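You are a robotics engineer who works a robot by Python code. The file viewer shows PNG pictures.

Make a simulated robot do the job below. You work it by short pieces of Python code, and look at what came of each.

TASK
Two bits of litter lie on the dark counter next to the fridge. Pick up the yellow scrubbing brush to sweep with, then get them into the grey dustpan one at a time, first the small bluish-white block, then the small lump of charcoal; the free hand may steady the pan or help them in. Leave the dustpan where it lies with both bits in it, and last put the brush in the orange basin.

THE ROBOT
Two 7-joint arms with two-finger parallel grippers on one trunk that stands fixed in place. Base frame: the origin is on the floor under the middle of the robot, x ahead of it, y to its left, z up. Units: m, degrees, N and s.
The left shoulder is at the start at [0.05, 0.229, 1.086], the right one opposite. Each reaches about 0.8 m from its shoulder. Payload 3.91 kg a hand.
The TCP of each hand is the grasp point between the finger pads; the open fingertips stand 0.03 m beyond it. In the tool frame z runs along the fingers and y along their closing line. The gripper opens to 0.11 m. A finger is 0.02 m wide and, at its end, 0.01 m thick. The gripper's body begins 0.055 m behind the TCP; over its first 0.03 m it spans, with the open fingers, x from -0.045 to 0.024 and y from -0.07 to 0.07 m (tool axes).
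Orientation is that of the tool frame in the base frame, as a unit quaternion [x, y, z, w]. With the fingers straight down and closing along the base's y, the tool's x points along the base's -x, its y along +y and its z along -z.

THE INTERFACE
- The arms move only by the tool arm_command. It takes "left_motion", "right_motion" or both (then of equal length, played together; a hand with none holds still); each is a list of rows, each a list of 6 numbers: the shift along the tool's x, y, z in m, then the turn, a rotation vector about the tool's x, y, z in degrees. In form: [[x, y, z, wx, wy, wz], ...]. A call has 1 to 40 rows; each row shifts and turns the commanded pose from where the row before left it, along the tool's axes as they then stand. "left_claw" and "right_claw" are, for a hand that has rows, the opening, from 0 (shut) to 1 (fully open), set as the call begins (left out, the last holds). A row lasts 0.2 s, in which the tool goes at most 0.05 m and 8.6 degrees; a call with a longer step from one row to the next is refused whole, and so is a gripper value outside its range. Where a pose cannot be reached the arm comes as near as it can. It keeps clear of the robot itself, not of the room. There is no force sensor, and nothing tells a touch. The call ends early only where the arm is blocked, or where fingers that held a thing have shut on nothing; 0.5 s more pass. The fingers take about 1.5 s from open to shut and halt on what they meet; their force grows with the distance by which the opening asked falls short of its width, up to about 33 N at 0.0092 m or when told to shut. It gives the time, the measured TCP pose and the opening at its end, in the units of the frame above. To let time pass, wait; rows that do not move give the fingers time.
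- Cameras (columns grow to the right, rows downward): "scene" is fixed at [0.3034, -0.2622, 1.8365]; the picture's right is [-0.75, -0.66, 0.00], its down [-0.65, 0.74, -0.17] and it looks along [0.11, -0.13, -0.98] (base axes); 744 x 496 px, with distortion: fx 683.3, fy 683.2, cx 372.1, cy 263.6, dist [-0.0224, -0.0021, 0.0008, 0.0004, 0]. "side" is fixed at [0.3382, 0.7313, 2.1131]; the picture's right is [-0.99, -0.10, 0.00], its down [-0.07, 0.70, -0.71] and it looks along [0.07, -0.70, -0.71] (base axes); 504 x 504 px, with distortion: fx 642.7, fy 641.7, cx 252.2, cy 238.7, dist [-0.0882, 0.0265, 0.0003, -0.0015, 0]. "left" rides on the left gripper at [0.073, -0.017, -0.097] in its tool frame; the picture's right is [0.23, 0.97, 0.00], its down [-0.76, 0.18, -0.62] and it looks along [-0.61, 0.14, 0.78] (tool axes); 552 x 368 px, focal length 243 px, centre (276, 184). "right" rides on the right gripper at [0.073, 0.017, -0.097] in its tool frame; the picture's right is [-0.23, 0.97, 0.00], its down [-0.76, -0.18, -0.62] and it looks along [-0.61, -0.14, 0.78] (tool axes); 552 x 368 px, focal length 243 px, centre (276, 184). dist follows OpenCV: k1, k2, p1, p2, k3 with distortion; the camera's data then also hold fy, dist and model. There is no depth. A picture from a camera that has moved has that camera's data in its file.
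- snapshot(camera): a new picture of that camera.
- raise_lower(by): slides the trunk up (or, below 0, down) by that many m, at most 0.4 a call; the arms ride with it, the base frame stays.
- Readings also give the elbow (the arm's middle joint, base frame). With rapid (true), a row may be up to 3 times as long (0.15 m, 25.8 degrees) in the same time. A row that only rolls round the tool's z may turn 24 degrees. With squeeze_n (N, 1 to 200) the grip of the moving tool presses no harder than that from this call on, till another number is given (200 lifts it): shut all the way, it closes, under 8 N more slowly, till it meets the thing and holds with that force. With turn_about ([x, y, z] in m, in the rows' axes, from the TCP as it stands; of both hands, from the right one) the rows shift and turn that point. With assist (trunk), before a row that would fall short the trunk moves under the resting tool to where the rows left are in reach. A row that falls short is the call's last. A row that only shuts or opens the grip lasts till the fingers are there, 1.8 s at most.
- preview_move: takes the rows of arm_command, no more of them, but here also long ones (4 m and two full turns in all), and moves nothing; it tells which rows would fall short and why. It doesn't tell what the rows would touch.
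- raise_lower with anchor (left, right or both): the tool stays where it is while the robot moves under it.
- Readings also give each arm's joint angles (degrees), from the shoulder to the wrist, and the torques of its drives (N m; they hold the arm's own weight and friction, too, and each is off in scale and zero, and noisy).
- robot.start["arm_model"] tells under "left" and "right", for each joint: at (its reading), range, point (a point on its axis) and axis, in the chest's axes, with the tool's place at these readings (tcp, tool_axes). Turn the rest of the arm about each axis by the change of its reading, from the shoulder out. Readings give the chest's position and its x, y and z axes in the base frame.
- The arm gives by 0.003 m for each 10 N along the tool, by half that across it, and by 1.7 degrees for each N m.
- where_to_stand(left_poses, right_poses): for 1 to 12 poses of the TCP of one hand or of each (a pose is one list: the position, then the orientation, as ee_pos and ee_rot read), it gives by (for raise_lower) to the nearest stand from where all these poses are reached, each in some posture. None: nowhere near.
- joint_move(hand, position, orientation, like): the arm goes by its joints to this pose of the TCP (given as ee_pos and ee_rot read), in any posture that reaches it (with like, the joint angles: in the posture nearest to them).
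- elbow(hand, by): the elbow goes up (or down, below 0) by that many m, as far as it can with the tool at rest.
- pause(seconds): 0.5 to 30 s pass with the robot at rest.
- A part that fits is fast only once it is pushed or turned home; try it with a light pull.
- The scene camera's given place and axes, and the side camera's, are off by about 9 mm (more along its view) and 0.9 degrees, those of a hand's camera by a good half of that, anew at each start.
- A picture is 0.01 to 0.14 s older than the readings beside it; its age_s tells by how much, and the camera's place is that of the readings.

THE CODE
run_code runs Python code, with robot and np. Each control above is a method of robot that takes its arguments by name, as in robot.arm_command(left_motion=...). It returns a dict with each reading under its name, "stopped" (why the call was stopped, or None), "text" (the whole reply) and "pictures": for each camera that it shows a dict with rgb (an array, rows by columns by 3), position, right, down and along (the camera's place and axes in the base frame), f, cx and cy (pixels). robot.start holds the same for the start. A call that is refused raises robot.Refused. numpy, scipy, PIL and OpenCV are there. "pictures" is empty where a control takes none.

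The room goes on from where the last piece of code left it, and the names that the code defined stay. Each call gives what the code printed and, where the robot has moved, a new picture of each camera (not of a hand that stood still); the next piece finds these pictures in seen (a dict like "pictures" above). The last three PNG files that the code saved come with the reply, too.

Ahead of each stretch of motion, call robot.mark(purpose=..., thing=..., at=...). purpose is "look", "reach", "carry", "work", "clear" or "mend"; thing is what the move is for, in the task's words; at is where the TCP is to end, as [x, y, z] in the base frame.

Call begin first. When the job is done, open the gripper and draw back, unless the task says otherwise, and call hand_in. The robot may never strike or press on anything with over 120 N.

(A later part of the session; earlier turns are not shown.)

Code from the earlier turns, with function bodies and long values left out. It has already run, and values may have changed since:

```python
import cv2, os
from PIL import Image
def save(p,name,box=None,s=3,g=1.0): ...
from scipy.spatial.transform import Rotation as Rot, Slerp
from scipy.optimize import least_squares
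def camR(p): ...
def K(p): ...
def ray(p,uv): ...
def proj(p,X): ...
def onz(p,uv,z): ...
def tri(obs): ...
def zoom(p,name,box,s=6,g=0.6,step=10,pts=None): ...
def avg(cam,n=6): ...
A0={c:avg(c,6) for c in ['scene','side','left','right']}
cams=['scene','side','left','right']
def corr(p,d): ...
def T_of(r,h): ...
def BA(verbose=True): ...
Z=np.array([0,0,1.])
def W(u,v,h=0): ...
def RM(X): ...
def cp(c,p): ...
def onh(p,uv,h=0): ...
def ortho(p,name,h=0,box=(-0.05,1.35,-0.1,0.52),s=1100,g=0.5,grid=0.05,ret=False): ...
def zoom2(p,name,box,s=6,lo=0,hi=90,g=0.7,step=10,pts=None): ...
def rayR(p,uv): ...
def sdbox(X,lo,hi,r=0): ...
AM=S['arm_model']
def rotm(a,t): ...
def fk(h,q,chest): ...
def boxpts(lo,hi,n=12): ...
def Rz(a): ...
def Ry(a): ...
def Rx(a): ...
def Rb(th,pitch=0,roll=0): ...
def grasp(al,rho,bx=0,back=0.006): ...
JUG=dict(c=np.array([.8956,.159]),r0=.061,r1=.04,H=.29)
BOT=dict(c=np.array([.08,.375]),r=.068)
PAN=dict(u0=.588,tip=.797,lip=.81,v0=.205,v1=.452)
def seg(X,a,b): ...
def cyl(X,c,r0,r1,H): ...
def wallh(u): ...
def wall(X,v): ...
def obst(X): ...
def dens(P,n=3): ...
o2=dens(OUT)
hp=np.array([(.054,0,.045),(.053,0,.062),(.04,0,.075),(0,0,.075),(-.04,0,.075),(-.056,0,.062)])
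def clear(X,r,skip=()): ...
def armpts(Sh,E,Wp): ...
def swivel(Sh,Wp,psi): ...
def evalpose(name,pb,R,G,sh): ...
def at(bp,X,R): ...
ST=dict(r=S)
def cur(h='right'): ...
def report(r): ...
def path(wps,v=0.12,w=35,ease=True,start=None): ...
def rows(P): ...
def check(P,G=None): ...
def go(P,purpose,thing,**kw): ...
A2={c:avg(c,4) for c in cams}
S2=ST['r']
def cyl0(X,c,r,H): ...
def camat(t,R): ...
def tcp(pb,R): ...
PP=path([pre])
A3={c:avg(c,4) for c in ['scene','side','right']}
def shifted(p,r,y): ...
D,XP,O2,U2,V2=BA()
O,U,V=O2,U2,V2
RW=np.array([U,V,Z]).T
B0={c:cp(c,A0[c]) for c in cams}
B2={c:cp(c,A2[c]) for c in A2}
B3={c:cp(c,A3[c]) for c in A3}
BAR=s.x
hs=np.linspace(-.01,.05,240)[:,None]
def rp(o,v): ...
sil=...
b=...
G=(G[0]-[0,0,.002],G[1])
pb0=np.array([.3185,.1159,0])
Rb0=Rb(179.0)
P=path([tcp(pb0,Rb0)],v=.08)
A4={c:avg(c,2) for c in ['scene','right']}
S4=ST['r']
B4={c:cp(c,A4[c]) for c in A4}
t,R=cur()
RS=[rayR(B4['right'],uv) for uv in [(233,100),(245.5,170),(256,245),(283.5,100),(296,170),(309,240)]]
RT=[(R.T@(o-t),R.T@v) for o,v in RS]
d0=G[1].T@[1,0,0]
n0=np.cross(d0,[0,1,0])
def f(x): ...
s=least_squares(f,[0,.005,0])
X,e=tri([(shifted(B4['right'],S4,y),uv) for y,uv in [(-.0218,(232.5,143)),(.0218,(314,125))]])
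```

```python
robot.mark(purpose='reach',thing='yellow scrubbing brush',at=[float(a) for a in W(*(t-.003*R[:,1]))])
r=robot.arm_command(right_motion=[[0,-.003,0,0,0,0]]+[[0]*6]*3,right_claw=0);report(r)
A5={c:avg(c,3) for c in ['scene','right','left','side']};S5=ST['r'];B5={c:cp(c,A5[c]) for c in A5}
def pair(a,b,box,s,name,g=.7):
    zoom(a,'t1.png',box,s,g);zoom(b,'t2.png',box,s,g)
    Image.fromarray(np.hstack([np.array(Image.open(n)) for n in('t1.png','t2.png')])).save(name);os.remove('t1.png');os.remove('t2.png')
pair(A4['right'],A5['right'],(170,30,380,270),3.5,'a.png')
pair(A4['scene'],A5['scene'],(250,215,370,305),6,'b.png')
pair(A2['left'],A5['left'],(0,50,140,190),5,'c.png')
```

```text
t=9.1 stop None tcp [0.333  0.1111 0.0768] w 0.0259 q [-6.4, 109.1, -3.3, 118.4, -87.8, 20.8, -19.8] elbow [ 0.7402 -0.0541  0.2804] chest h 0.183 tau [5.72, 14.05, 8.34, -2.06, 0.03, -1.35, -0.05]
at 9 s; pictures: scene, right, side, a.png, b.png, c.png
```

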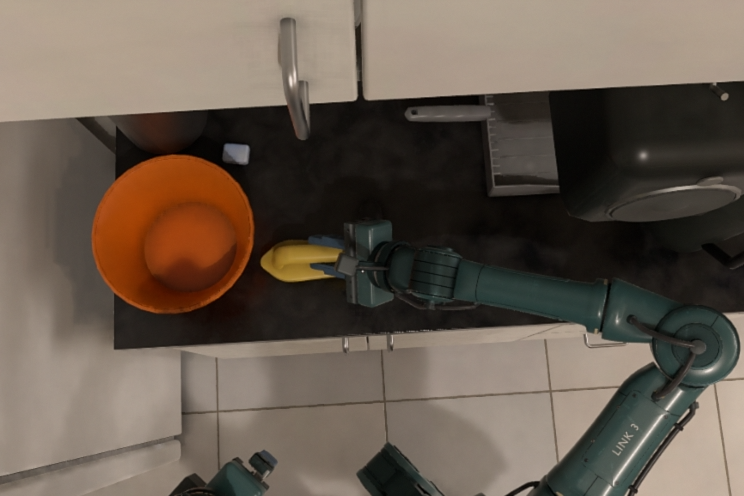

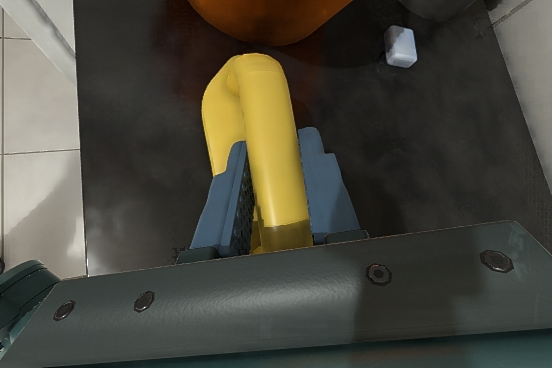

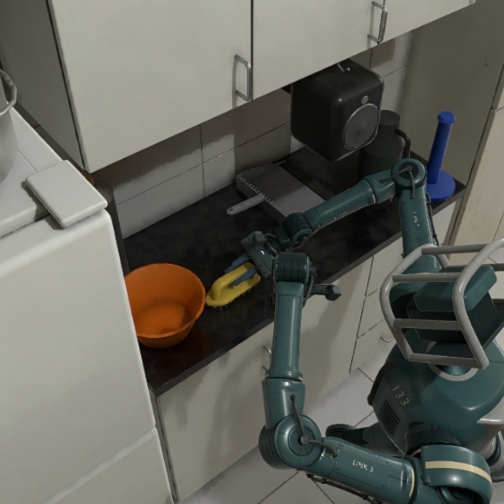

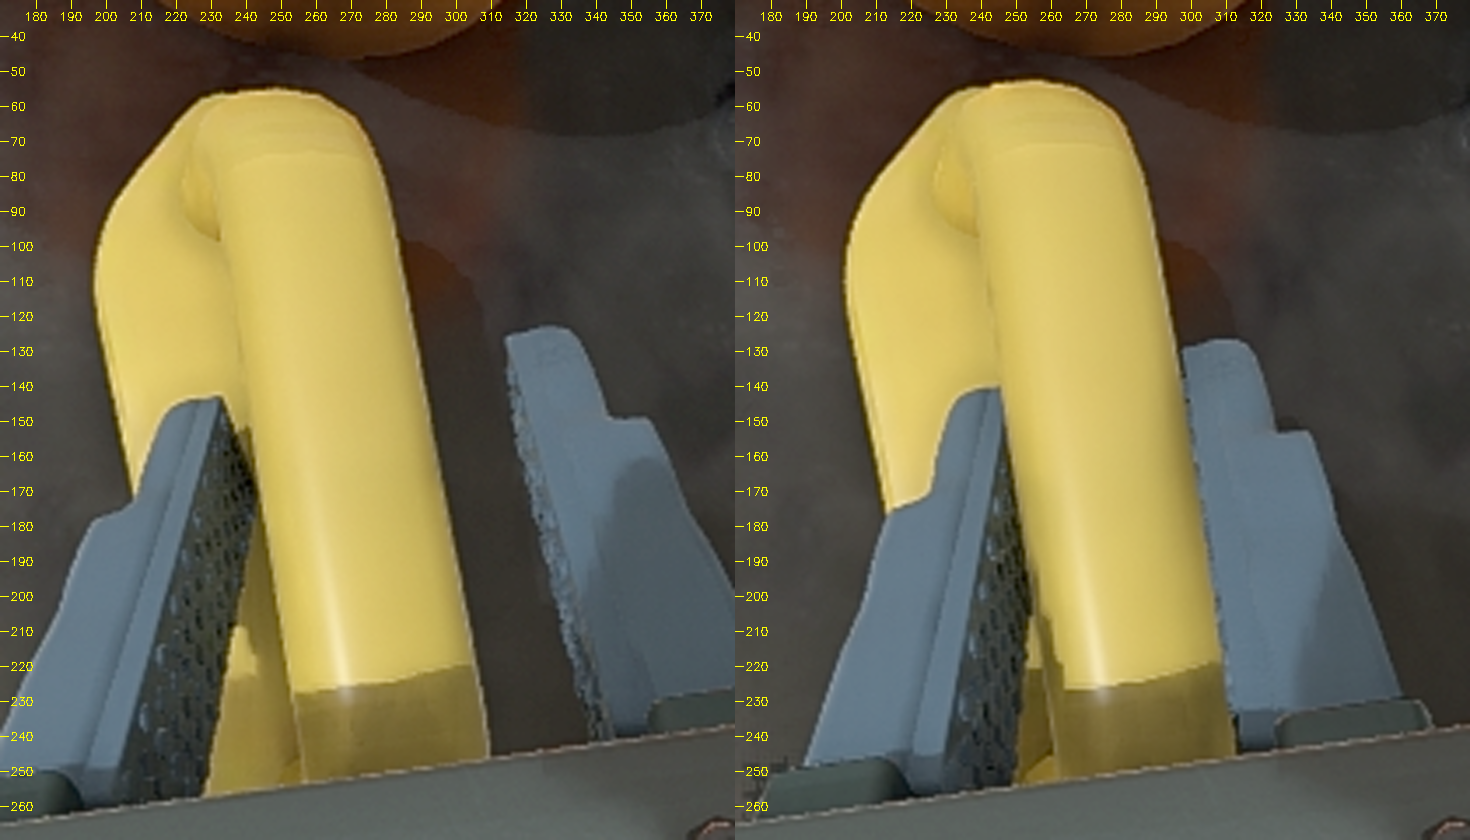

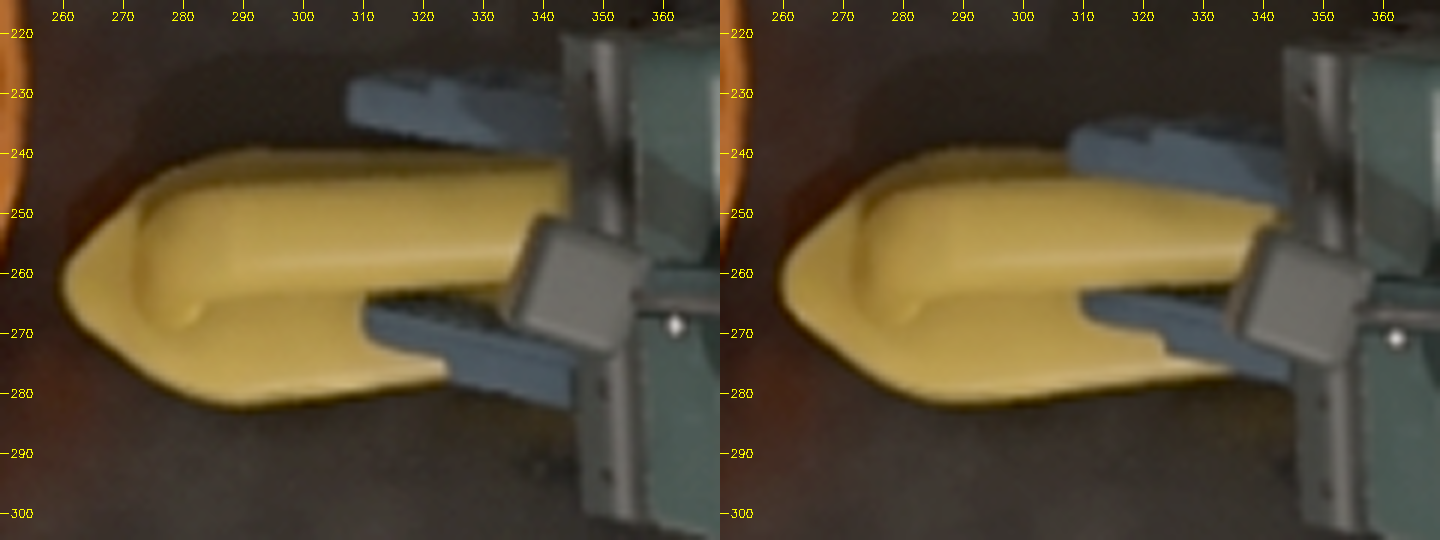

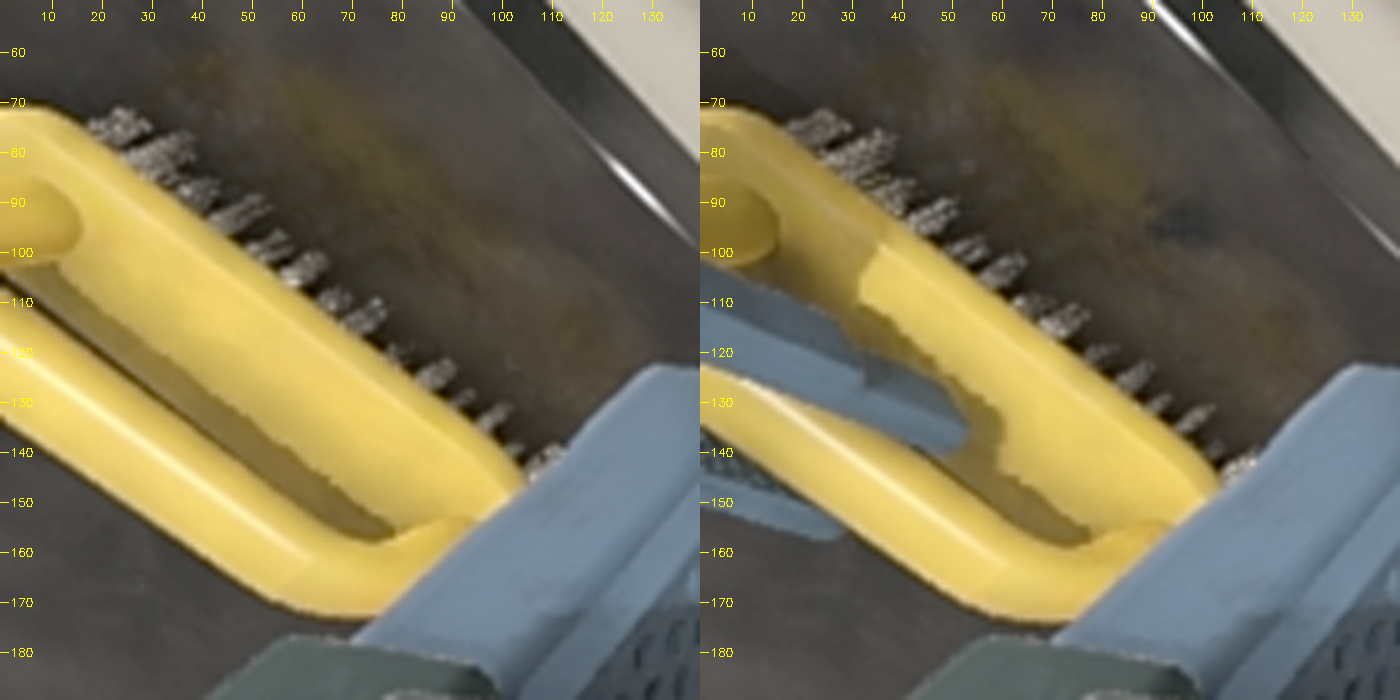

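```python
for uv in [(238,54),(228,59),(215,75),(205,90),(201,110),(205,145),(211.5,173)]:
    print(Rb0.T@(onh(B5['right'],uv,.03)-pb0))
t,R=cur();G=(Rb0.T@(t-pb0),Rb0.T@R);print(G)
def brush():
    t,R=cur();Rr=R@G[1].T;return t-Rr@G[0],Rr
def bp(pt,X,th,pitch=0,roll=0): return tcp(*at(pt,X,Rb(th,pitch,roll)))
PT_=(.083,0,0)
for th in(174,178):
  for ph in (25,30):
    evalpose('rake%d'%ph,*at(PT_,(.146,.297,.004),Rb(th,ph)),G,.183)
P=path([bp(PT_,(.245,.125,.025),179,6),bp(PT_,(.255,.21,.04),178,18),bp(PT_,(.23,.28,.04),177,27),bp(PT_,(.19,.295,.035),176,30)],v=.14);check(P,G)
P2=path([bp(PT_,(.16,.297,.021),176,30),bp(PT_,(.146,.297,.004),176,30)],v=.06,start=P[-1]);check(P+P2[1:],G)
```

```text
[0.0909 0.0025 0.03  ]
[0.0864 0.0105 0.03  ]
[0.0731 0.0213 0.03  ]
[0.0614 0.0295 0.03  ]
[0.0464 0.0337 0.03  ]
[0.0212 0.0338 0.03  ]
[0.0017 0.0318 0.03  ]
(array([-0.0146,  0.0046,  0.0768]), array([[ 0.6806, -0.005 ,  0.7327],
       [ 0.3063, -0.9065, -0.2907],
       [ 0.6656,  0.4222, -0.6154]]))
rake25  d=0.585 brush 0.0162 bottle hand 0.0168 basin  |0 q6=69 0.109 spea |25 q6=62 0.103 spea |50 q6=56 0.120 spea |75 q6=54 0.153 spea
rake30  d=0.601 brush 0.0142 bottle hand 0.0145 basin  |0 q6=74 0.146 spea |25 q6=69 0.143 spea |50 q6=66 0.153 spea |75 q6=64 0.161 bott
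rake25  d=0.590 brush 0.0161 bottle hand 0.021 basin  |0 q6=69 0.114 spea |25 q6=63 0.108 spea |50 q6=58 0.122 spea |75 q6=56 0.151 spea
rake30  d=0.605 brush 0.014 bottle hand 0.0179 basin  |0 q6=74 0.152 spea |25 q6=70 0.150 spea |50 q6=68 0.158 spea |75 q6=66 0.159 bott
rows 12 hand (np.float64(0.045), 'basin') @12 brush {'basin': (0.0132, 4), 'counter': (0.0, 0)} | every row is in reach
rows 19 hand (np.float64(0.0162), 'basin') @19 brush {'basin': (0.0132, 4), 'counter': (0.0, 0), 'bottle': (0.0141, 19)} | right hand would fall short: row 14, 15, 16, 17 (row 14: joint 1, 2 at its end (1 is at the shoulder); short by 0.008 m and 0.0 degrees; another posture of the arm reaches the last pose; with assist the robot looks for a place from which the rows are in reach)
at 9 s; pictures: scene, side
```

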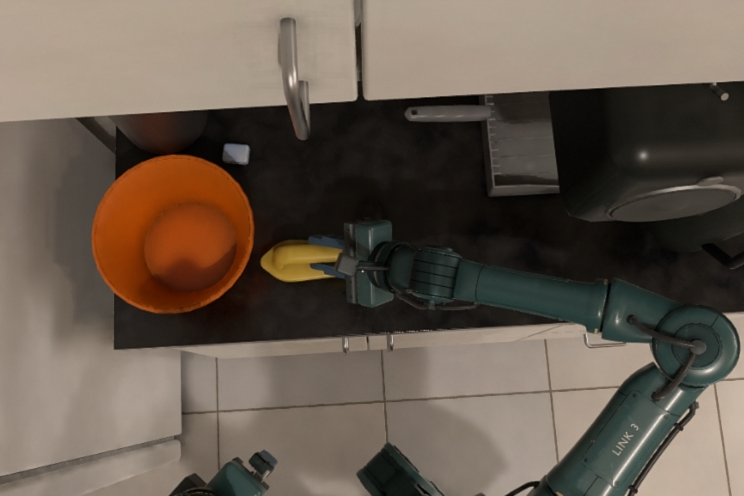

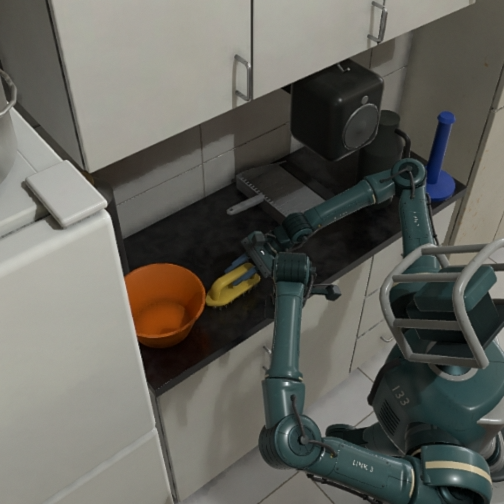

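```python
half=np.array([(.091,0),(.086,.0105),(.073,.0213),(.0614,.0295),(.046,.0337),(.021,.0335),(0,.0315),(-.025,.0295),(-.05,.027),(-.07,.0255),(-.077,.017),(-.078,0)])
OUT=np.r_[half,half[-2:0:-1]*[1,-1]];o2=dens(OUT);pad=o2*[.94,.9]
BP=np.r_[np.c_[pad,0*pad[:,0]],np.c_[pad,0*pad[:,0]+.01],np.c_[o2,0*o2[:,0]+.022],np.c_[o2,0*o2[:,0]+.034],hp]
def rakepath(th,ph,ro,u0,v0=.299):
    P=path([bp(PT_,(.25,.125,.025),179,6),bp(PT_,(.26,.21,.04),(th+179)/2,ph*.6,ro*.5),bp(PT_,(.235,.275,.04),th,ph*.9,ro),bp(PT_,(.19,v0-.004,.035),th,ph,ro)],v=.14)
    P2=path([bp(PT_,(u0+.016,v0,.021),th,ph,ro),bp(PT_,(u0,v0,.004),th,ph,ro)],v=.06,start=P[-1]);return P,P2
for th,ph,ro in [(174,25,0),(174,22,0),(168,25,0),(168,25,4),(168,27,6),(164,27,6),(172,25,8)]:
    u0=.173-.014/np.tan(np.radians(ph));P,P2=rakepath(th,ph,ro,u0);print(th,ph,ro,round(u0,3));check(P+P2[1:],G)
```

```text
174 25 0 0.143
rows 18 hand (np.float64(0.0168), 'basin') @18 brush {'basin': (0.0167, 3), 'counter': (0.0, 0), 'bottle': (0.0097, 18)} | right hand would fall short: row 16, 17 (row 16: joint 1, 2 at its end (1 is at the shoulder); short by 0.009 m and 0.0 degrees; another posture of the arm reaches the last pose; with assist the robot looks for a place from which the rows are in reach)
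174 22 0 0.138
rows 19 hand (np.float64(0.0161), 'basin') @19 brush {'basin': (0.0166, 3), 'counter': (0.0, 0), 'bottle': (0.0081, 19)} | every row is in reach
168 25 0 0.143
rows 18 hand (np.float64(0.0105), 'basin') @18 brush {'basin': (0.015, 16), 'counter': (0.0, 0), 'bottle': (0.0093, 18)} | right hand would fall short: row 17 (row 17: joint 1, 2 at its end (1 is at the shoulder); short by 0.01 m and 0.0 degrees; another posture of the arm reaches the last pose; with assist the robot looks for a place from which the rows are in reach)
168 25 4 0.143
rows 18 hand (np.float64(0.0061), 'basin') @18 brush {'basin': (0.0138, 16), 'counter': (0.0, 0), 'bottle': (0.0106, 18)} | every row is in reach
168 27 6 0.146
rows 18 hand (np.float64(0.0047), 'basin') @18 brush {'basin': (0.0125, 17), 'counter': (0.0, 0), 'bottle': (0.0121, 18)} | every row is in reach
164 27 6 0.146
rows 18 hand (np.float64(0.0008), 'basin') @18 brush {'basin': (0.0117, 16), 'counter': (0.0, 0), 'bottle': (0.0117, 18)} | right hand would fall short: row 18 (row 18: joint 1, 2 at its end (1 is at the shoulder); short by 0.005 m and 0.0 degrees; another posture of the arm reaches the last pose; with assist the robot looks for a place from which the rows are in reach)
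172 25 8 0.143
rows 18 hand (np.float64(0.0064), 'basin') @18 brush {'basin': (0.0101, 17), 'counter': (0.0, 0), 'bottle': (0.0127, 18)} | every row is in reach
at 9 s; pictures: scene, side
```

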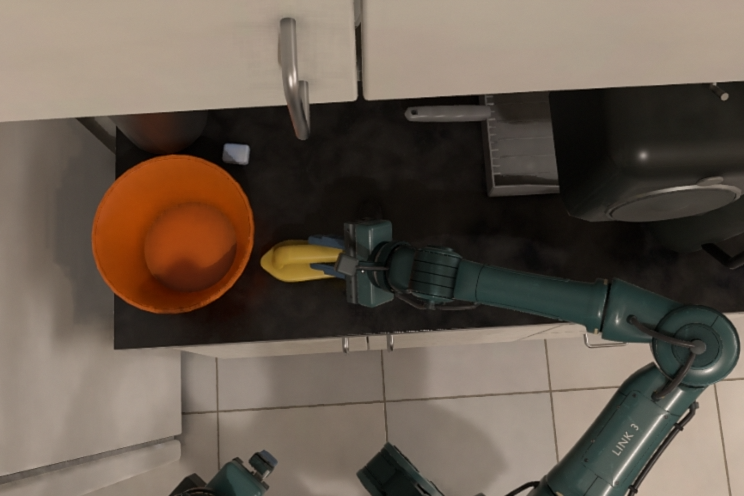

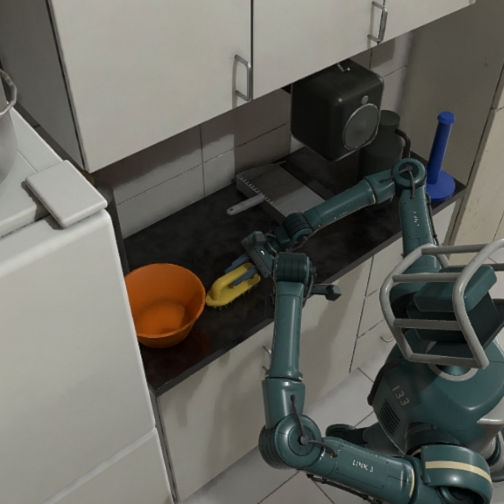

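```python
LIM=np.array(AM['right']['range'],float)
def ik(q,t,R,chest):
    q=np.array(q,float);tb=W(*t);Rb_=RW@R
    for it in range(40):
        p,Rc,pts,ax=fk('right',q,chest);e=np.r_[tb-p,Rot.from_matrix(Rb_@Rc.T).as_rotvec()*.3]
        if np.linalg.norm(e)<1e-4:break
        J=np.r_[np.cross(ax,p-pts).T,ax.T*.3];free=np.ones(7)
        for k in range(3):
            Jf=J*free;dq=np.degrees(Jf.T@np.linalg.solve(Jf@Jf.T+1e-5*np.eye(6),e));dq*=min(1,4/np.abs(dq).max())
            bad=((q+dq<LIM[:,0])|(q+dq>LIM[:,1]))&(free>0)
            if not bad.any():break
            q[bad]=np.clip(q+dq,LIM[:,0],LIM[:,1])[bad];free[bad]=0
        q=np.clip(q+dq,LIM[:,0],LIM[:,1])
    return q,np.linalg.norm(e)
def sim(P,r=None,every=4,q=None):
    r=r or ST['r'];q=r['right_joint angles'] if q is None else q;ch=r['chest position'];worst=(1,'')
    for i,(t,R) in enumerate(P):
        q,e=ik(q,t,R,ch);pts=RM(fk('right',q,ch)[2]);c=clear(*armpts(pts[1],pts[3],pts[5]));worst=min(worst,c+(i,))
        if (every and i%every==0) or i==len(P)-1: print(i,q.round(),'err %.3f'%e,'elbow',pts[3].round(3),'wrist',pts[5].round(3),*c)
    print('arm worst',*worst);return q
sim(PP,S2,0)
P,P2=rakepath(176,23.5,3,.142,.297);check(P+P2[1:],G);sim(P+P2[1:],every=2)
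```

```text
21 [ 28. 110. -26. 122. -72.  31. -34.] err 0.000 elbow [ 0.782 -0.098  0.278] wrist [0.516 0.038 0.248] 0.0751 speaker
arm worst 0.0524 speaker 13
rows 18 hand (np.float64(0.0147), 'basin') @18 brush {'basin': (0.015, 17), 'counter': (0.0, 0), 'bottle': (0.0125, 18)} | every row is in reach
0 [ -6. 109.  -4. 119. -88.  21. -20.] err 0.000 elbow [ 0.738 -0.054  0.28 ] wrist [0.471 0.053 0.194] 0.0834 speaker
2 [ -4. 112.   1. 116. -78.  30. -27.] err 0.000 elbow [ 0.735 -0.06   0.296] wrist [0.466 0.06  0.236] 0.0677 speaker
4 [-15. 116.  12. 105. -68.  38. -36.] err 0.000 elbow [ 0.709 -0.05   0.314] wrist [0.451 0.098 0.27 ] 0.0443 speaker
6 [-28. 122.  21.  89. -60.  43. -47.] err 0.000 elbow [ 0.668 -0.033  0.326] wrist [0.432 0.151 0.289] 0.0307 speaker
8 [-41. 132.  29.  72. -52.  47. -54.] err 0.000 elbow [ 0.6   -0.015  0.332] wrist [0.385 0.193 0.303] 0.0394 speaker
10 [-51. 140.  33.  58. -48.  51. -57.] err 0.000 elbow [ 0.543 -0.007  0.324] wrist [0.337 0.211 0.304] 0.0609 speaker
12 [-54. 143.  35.  54. -47.  52. -58.] err 0.000 elbow [ 0.527 -0.005  0.32 ] wrist [0.322 0.214 0.303] 0.0706 speaker
14 [-57. 146.  36.  50. -46.  52. -58.] err 0.000 elbow [ 0.507 -0.004  0.311] wrist [0.304 0.217 0.296] 0.0841 speaker
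16 [-62. 147.  41.  47. -49.  52. -57.] err 0.000 elbow [ 0.493 -0.     0.297] wrist [0.286 0.217 0.283] 0.094 speaker
18 [-64. 147.  45.  46. -53.  53. -55.] err 0.000 elbow [0.488 0.003 0.286] wrist [0.278 0.217 0.273] 0.0977 speaker
arm worst 0.0307 speaker 6
at 9 s; pictures: scene, side
```

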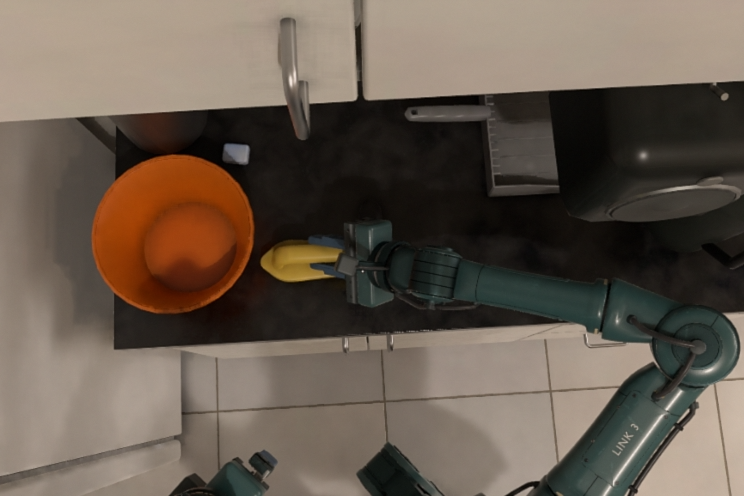

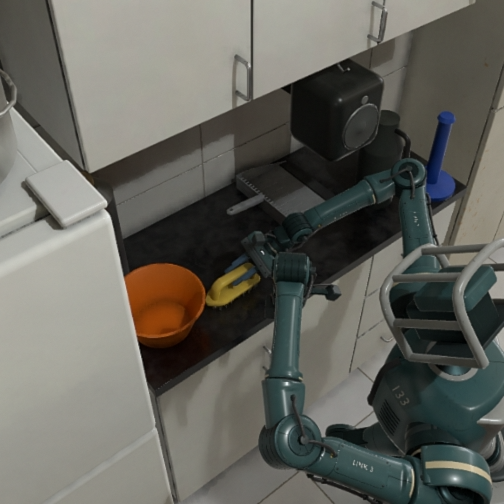

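```python
r=go(P,'carry','yellow scrubbing brush')
print(cur()[0]-P[-1][0],np.degrees(Rot.from_matrix(cur()[1].T@P[-1][1]).as_rotvec()))
def look(cs=('scene','right','side'),n=3):
    global LA,LB
    LA={c:avg(c,n) for c in cs};LB={c:cp(c,LA[c]) for c in cs};HIST.append((ST['r'],LA));return LB
HIST=[]
def WB(X): return O+np.atleast_2d(X)@RW.T
def outline(h=.03):
    pb,Rr=brush();return WB(pb+np.c_[o2,0*o2[:,0]+h]@Rr.T)
look(cams)
zoom(LB['right'],'a.png',(100,0,450,270),s=3.5,g=.7,step=20,pts=outline())
zoom(LB['scene'],'b.png',(140,90,340,250),s=5,g=.7,pts=outline())
zoom(LB['side'],'c.png',(110,170,290,310),s=6,g=.7,pts=outline())
```

```text
t=11.7 stop None tcp [0.2483 0.2813 0.1437] w 0.026 q [-53.2, 142.6, 34.1, 54.8, -46.4, 51.6, -57.8] elbow [ 0.529  -0.0073  0.3226] chest h 0.183 tau [12.53, 5.82, 5.58, -5.48, 0.05, -1.06, 0.03]
[ 0.0001  0.0009 -0.0003] [ 0.0377 -0.0843 -0.0424]
at 12 s; pictures: scene, right, side, a.png, b.png, c.png
```

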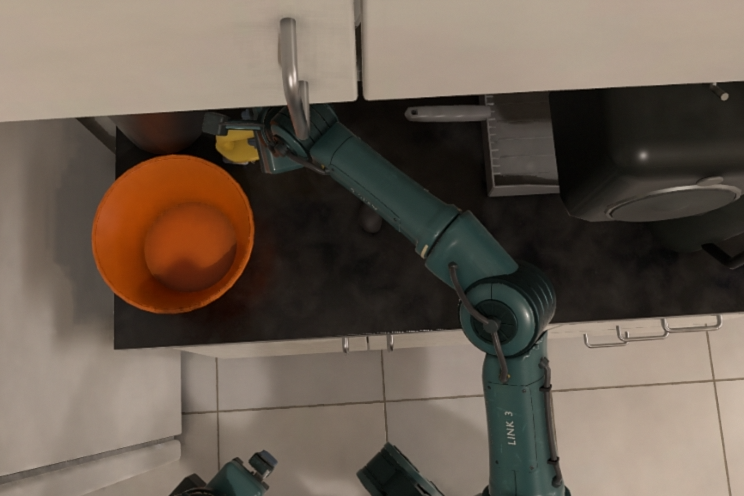

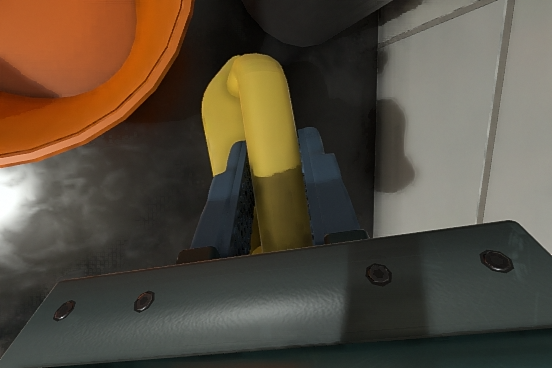

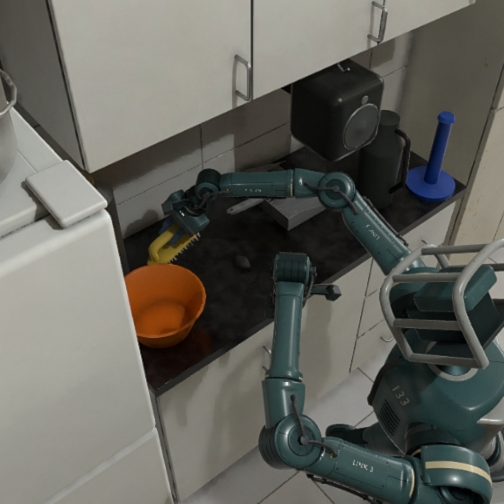

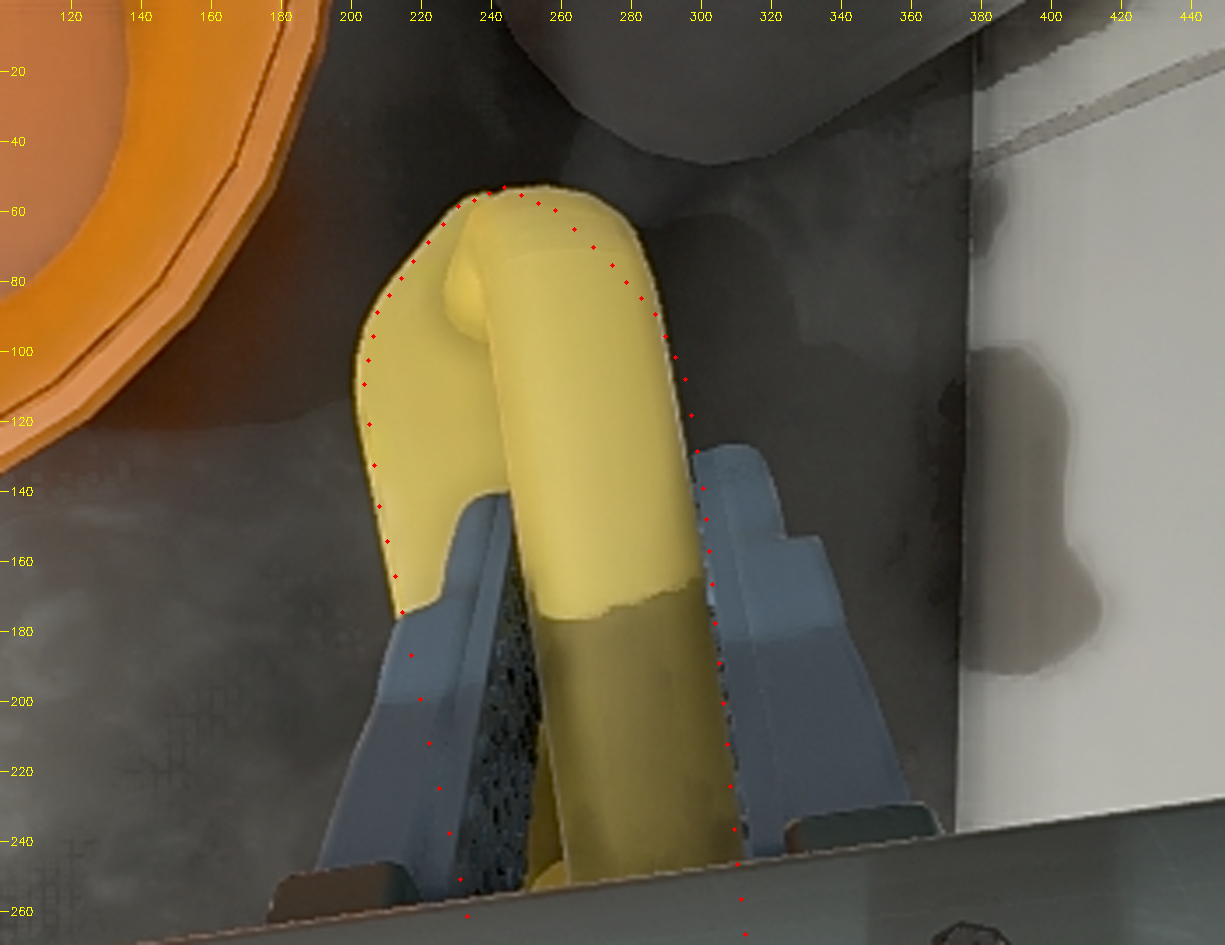

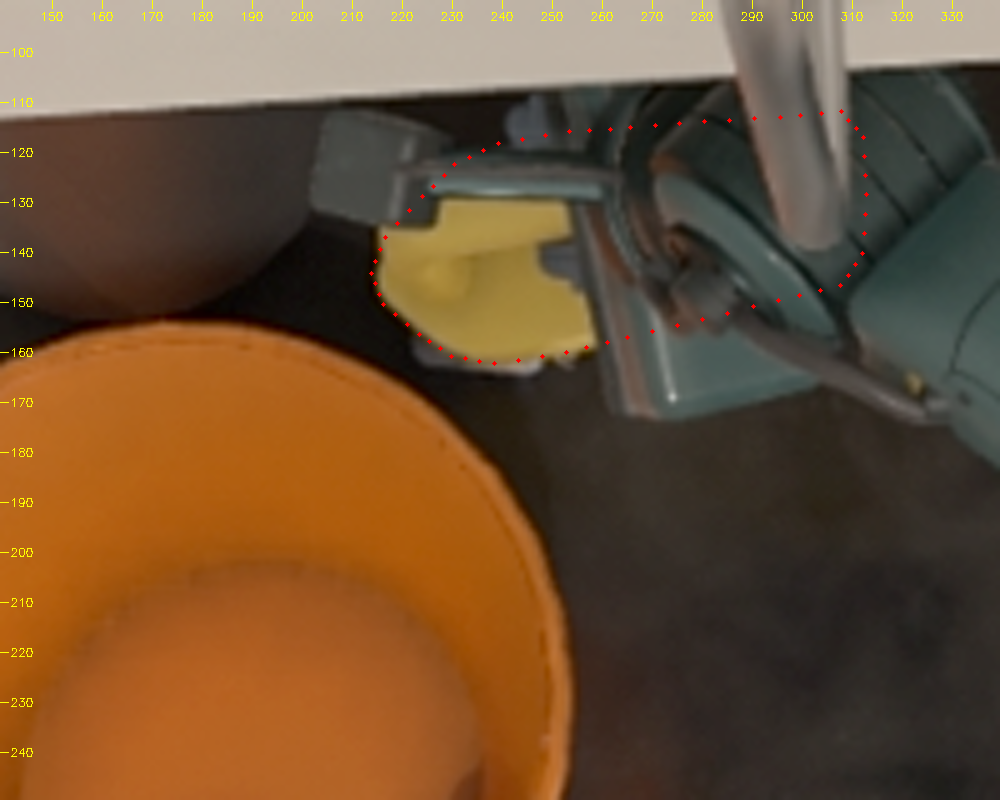

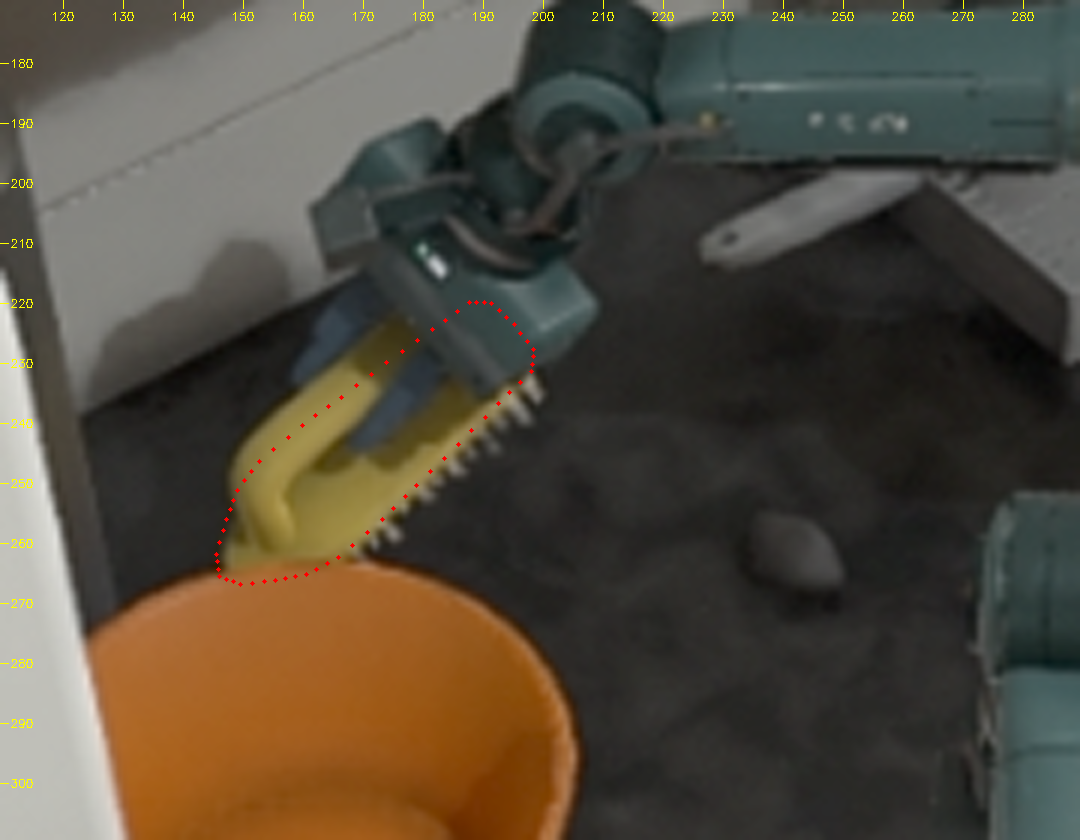

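```python
def rake(u,v,hd,ph=25,ro=0,h=.004):
    L=(.016-h)/np.tan(np.radians(ph))+.0195
    return bp(PT_,(u-L*np.cos(np.radians(hd)),v-L*np.sin(np.radians(hd)),h),hd+180,ph,ro)
hook=[bp(PT_,(.16,.297,.022),176,23.5,3),bp(PT_,(.142,.297,.004),176,23.5,3)]
draw=[rake(.23,.296,-3,25,1),rake(.29,.292,-6,28)]
rest=[rake(.35,.283,-13,30),rake(.41,.262,-28,30),rake(.47,.22,-44,30),rake(.52,.166,-50,28),rake(.555,.124,-50,25)]
P=path(hook+draw+rest,v=.08);check(P,G);q=sim(P,every=3)
zoom2(LB['side'],'a.png',(310,150,430,230),s=10,hi=70,pts=WB([[JUG['c'][0]+.06*np.cos(a),JUG['c'][1]+.06*np.sin(a),0] for a in np.arange(0,6.28,.3)]))
```

```text
rows 33 hand (np.float64(0.0155), 'basin') @5 brush {'basin': (0.0152, 4), 'counter': (0.0025, 22), 'bottle': (0.0132, 5)} | every row is in reach
0 [-53. 142.  34.  55. -46.  51. -58.] err 0.000 elbow [ 0.53  -0.006  0.321] wrist [0.326 0.214 0.303] 0.0683 speaker
3 [-58. 147.  36.  49. -45.  52. -58.] err 0.000 elbow [ 0.499 -0.004  0.308] wrist [0.296 0.217 0.291] 0.09 speaker
6 [-63. 145.  45.  47. -52.  54. -57.] err 0.000 elbow [0.498 0.004 0.287] wrist [0.292 0.223 0.275] 0.0886 speaker
9 [-59. 139.  42.  53. -54.  56. -57.] err 0.000 elbow [0.538 0.006 0.297] wrist [0.336 0.228 0.282] 0.0577 speaker
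12 [-52. 134.  37.  61. -58.  57. -52.] err 0.000 elbow [0.573 0.001 0.308] wrist [0.371 0.222 0.288] 0.0393 speaker
15 [-44. 129.  31.  70. -64.  58. -43.] err 0.000 elbow [ 0.611 -0.009  0.317] wrist [0.405 0.208 0.29 ] 0.0278 speaker
18 [-33. 125.  23.  80. -72.  58. -27.] err 0.000 elbow [ 0.648 -0.024  0.325] wrist [0.435 0.184 0.29 ] 0.0215 speaker
21 [-22. 121.  14.  89. -79.  62. -11.] err 0.000 elbow [ 0.681 -0.041  0.329] wrist [0.458 0.156 0.29 ] 0.0223 speaker
24 [ -8. 118.   5.  99. -85.  67.   1.] err 0.000 elbow [ 0.717 -0.061  0.323] wrist [0.482 0.124 0.29 ] 0.025 speaker
27 [ 10. 115.  -9. 109. -90.  70.   8.] err 0.000 elbow [ 0.755 -0.086  0.311] wrist [0.51  0.087 0.288] 0.0343 speaker
30 [ 28. 120. -27. 119. -90.  67.  10.] err 0.000 elbow [ 0.782 -0.127  0.321] wrist [0.541 0.048 0.284] 0.0491 speaker
33 [ 37. 126. -37. 125. -90.  61.  10.] err 0.000 elbow [ 0.798 -0.165  0.33 ] wrist [0.565 0.019 0.28 ] 0.0655 speaker
arm worst 0.0215 speaker 17
at 12 s; pictures: scene, side, a.png
```

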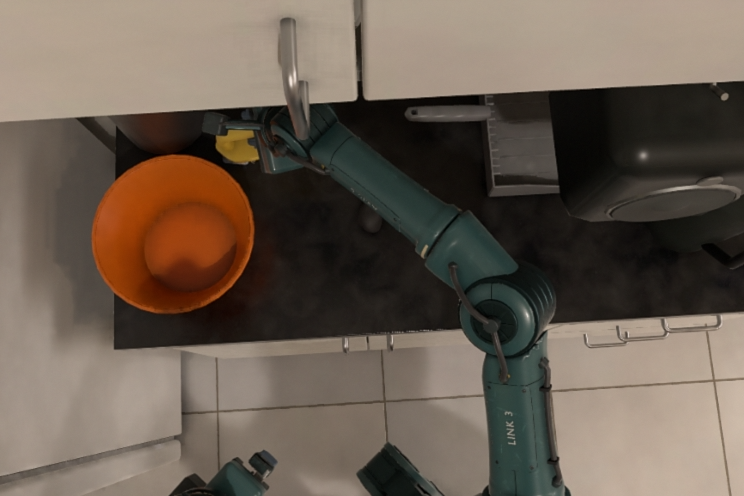

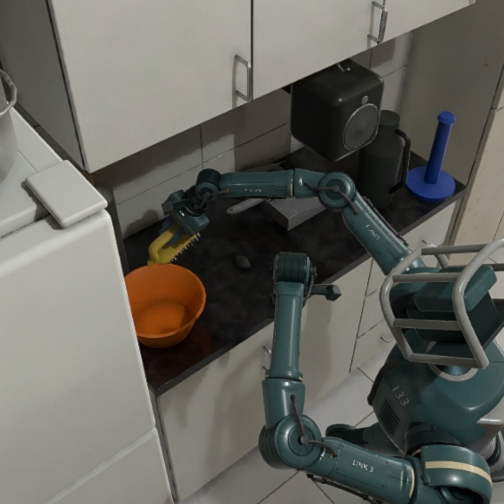

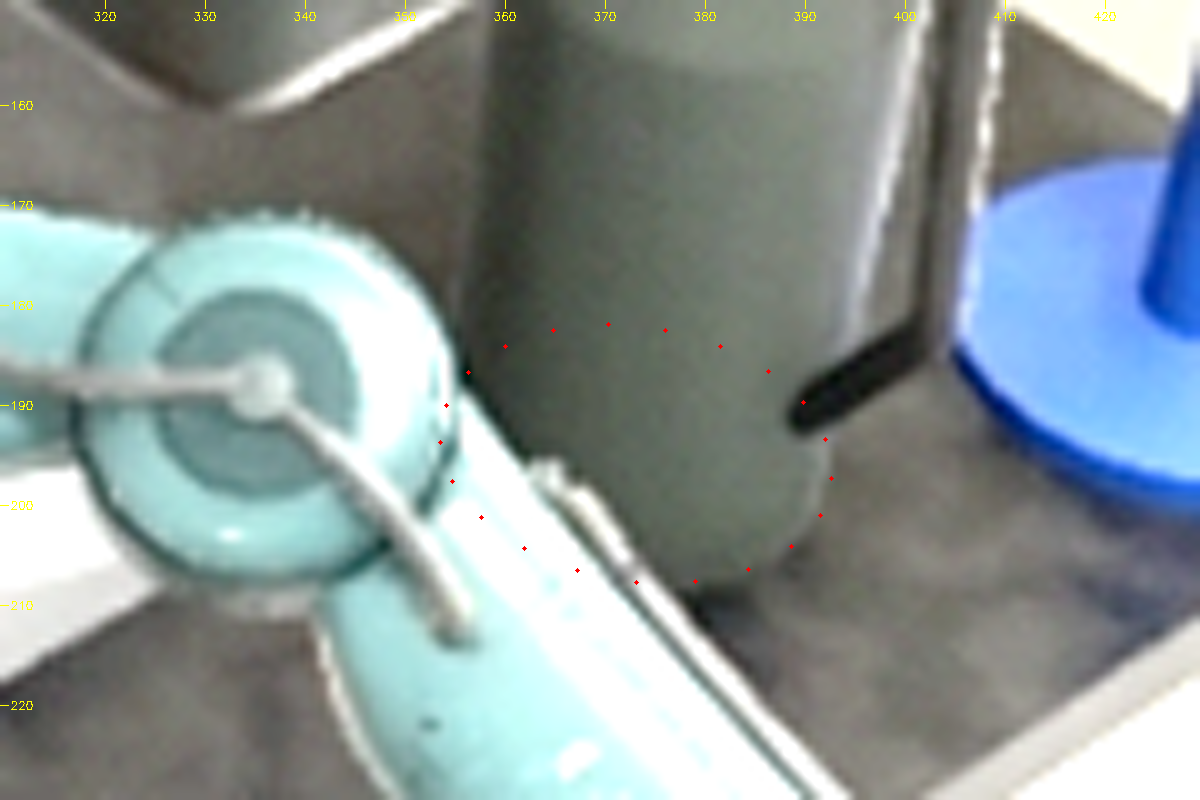

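```python
Pa=path(hook,v=.07);P=Pa+path(draw,v=.07,start=Pa[-1])[1:];check(P,G)
r=go(P,'work','small bluish-white block')
print(cur()[0]-P[-1][0],np.degrees(Rot.from_matrix(cur()[1].T@P[-1][1]).as_rotvec()))
look(cams)
zoom(LB['right'],'a.png',(100,0,450,270),s=3,g=.7,step=20,pts=outline())
zoom(LB['scene'],'b.png',(180,90,380,250),s=5,g=.7,pts=outline())
zoom(LB['side'],'c.png',(130,190,290,310),s=7,g=.7)
```

```text
rows 16 hand (np.float64(0.0147), 'basin') @7 brush {'basin': (0.0151, 6), 'counter': (0.0028, 15), 'bottle': (0.0125, 7)} | every row is in reach
t=15.2 stop None tcp [0.2987 0.2855 0.118 ] w 0.026 q [-54.8, 135.3, 40.5, 57.5, -57.6, 57.9, -53.8] elbow [0.563  0.0016 0.3014] chest h 0.182 tau [10.87, 6.92, 5.82, -4.16, -0.01, -0.62, -0.08]
[ 0.0012 -0.0012  0.0004] [-0.1599  0.0281  0.2912]
at 15 s; pictures: scene, right, side, a.png, b.png, c.png
```

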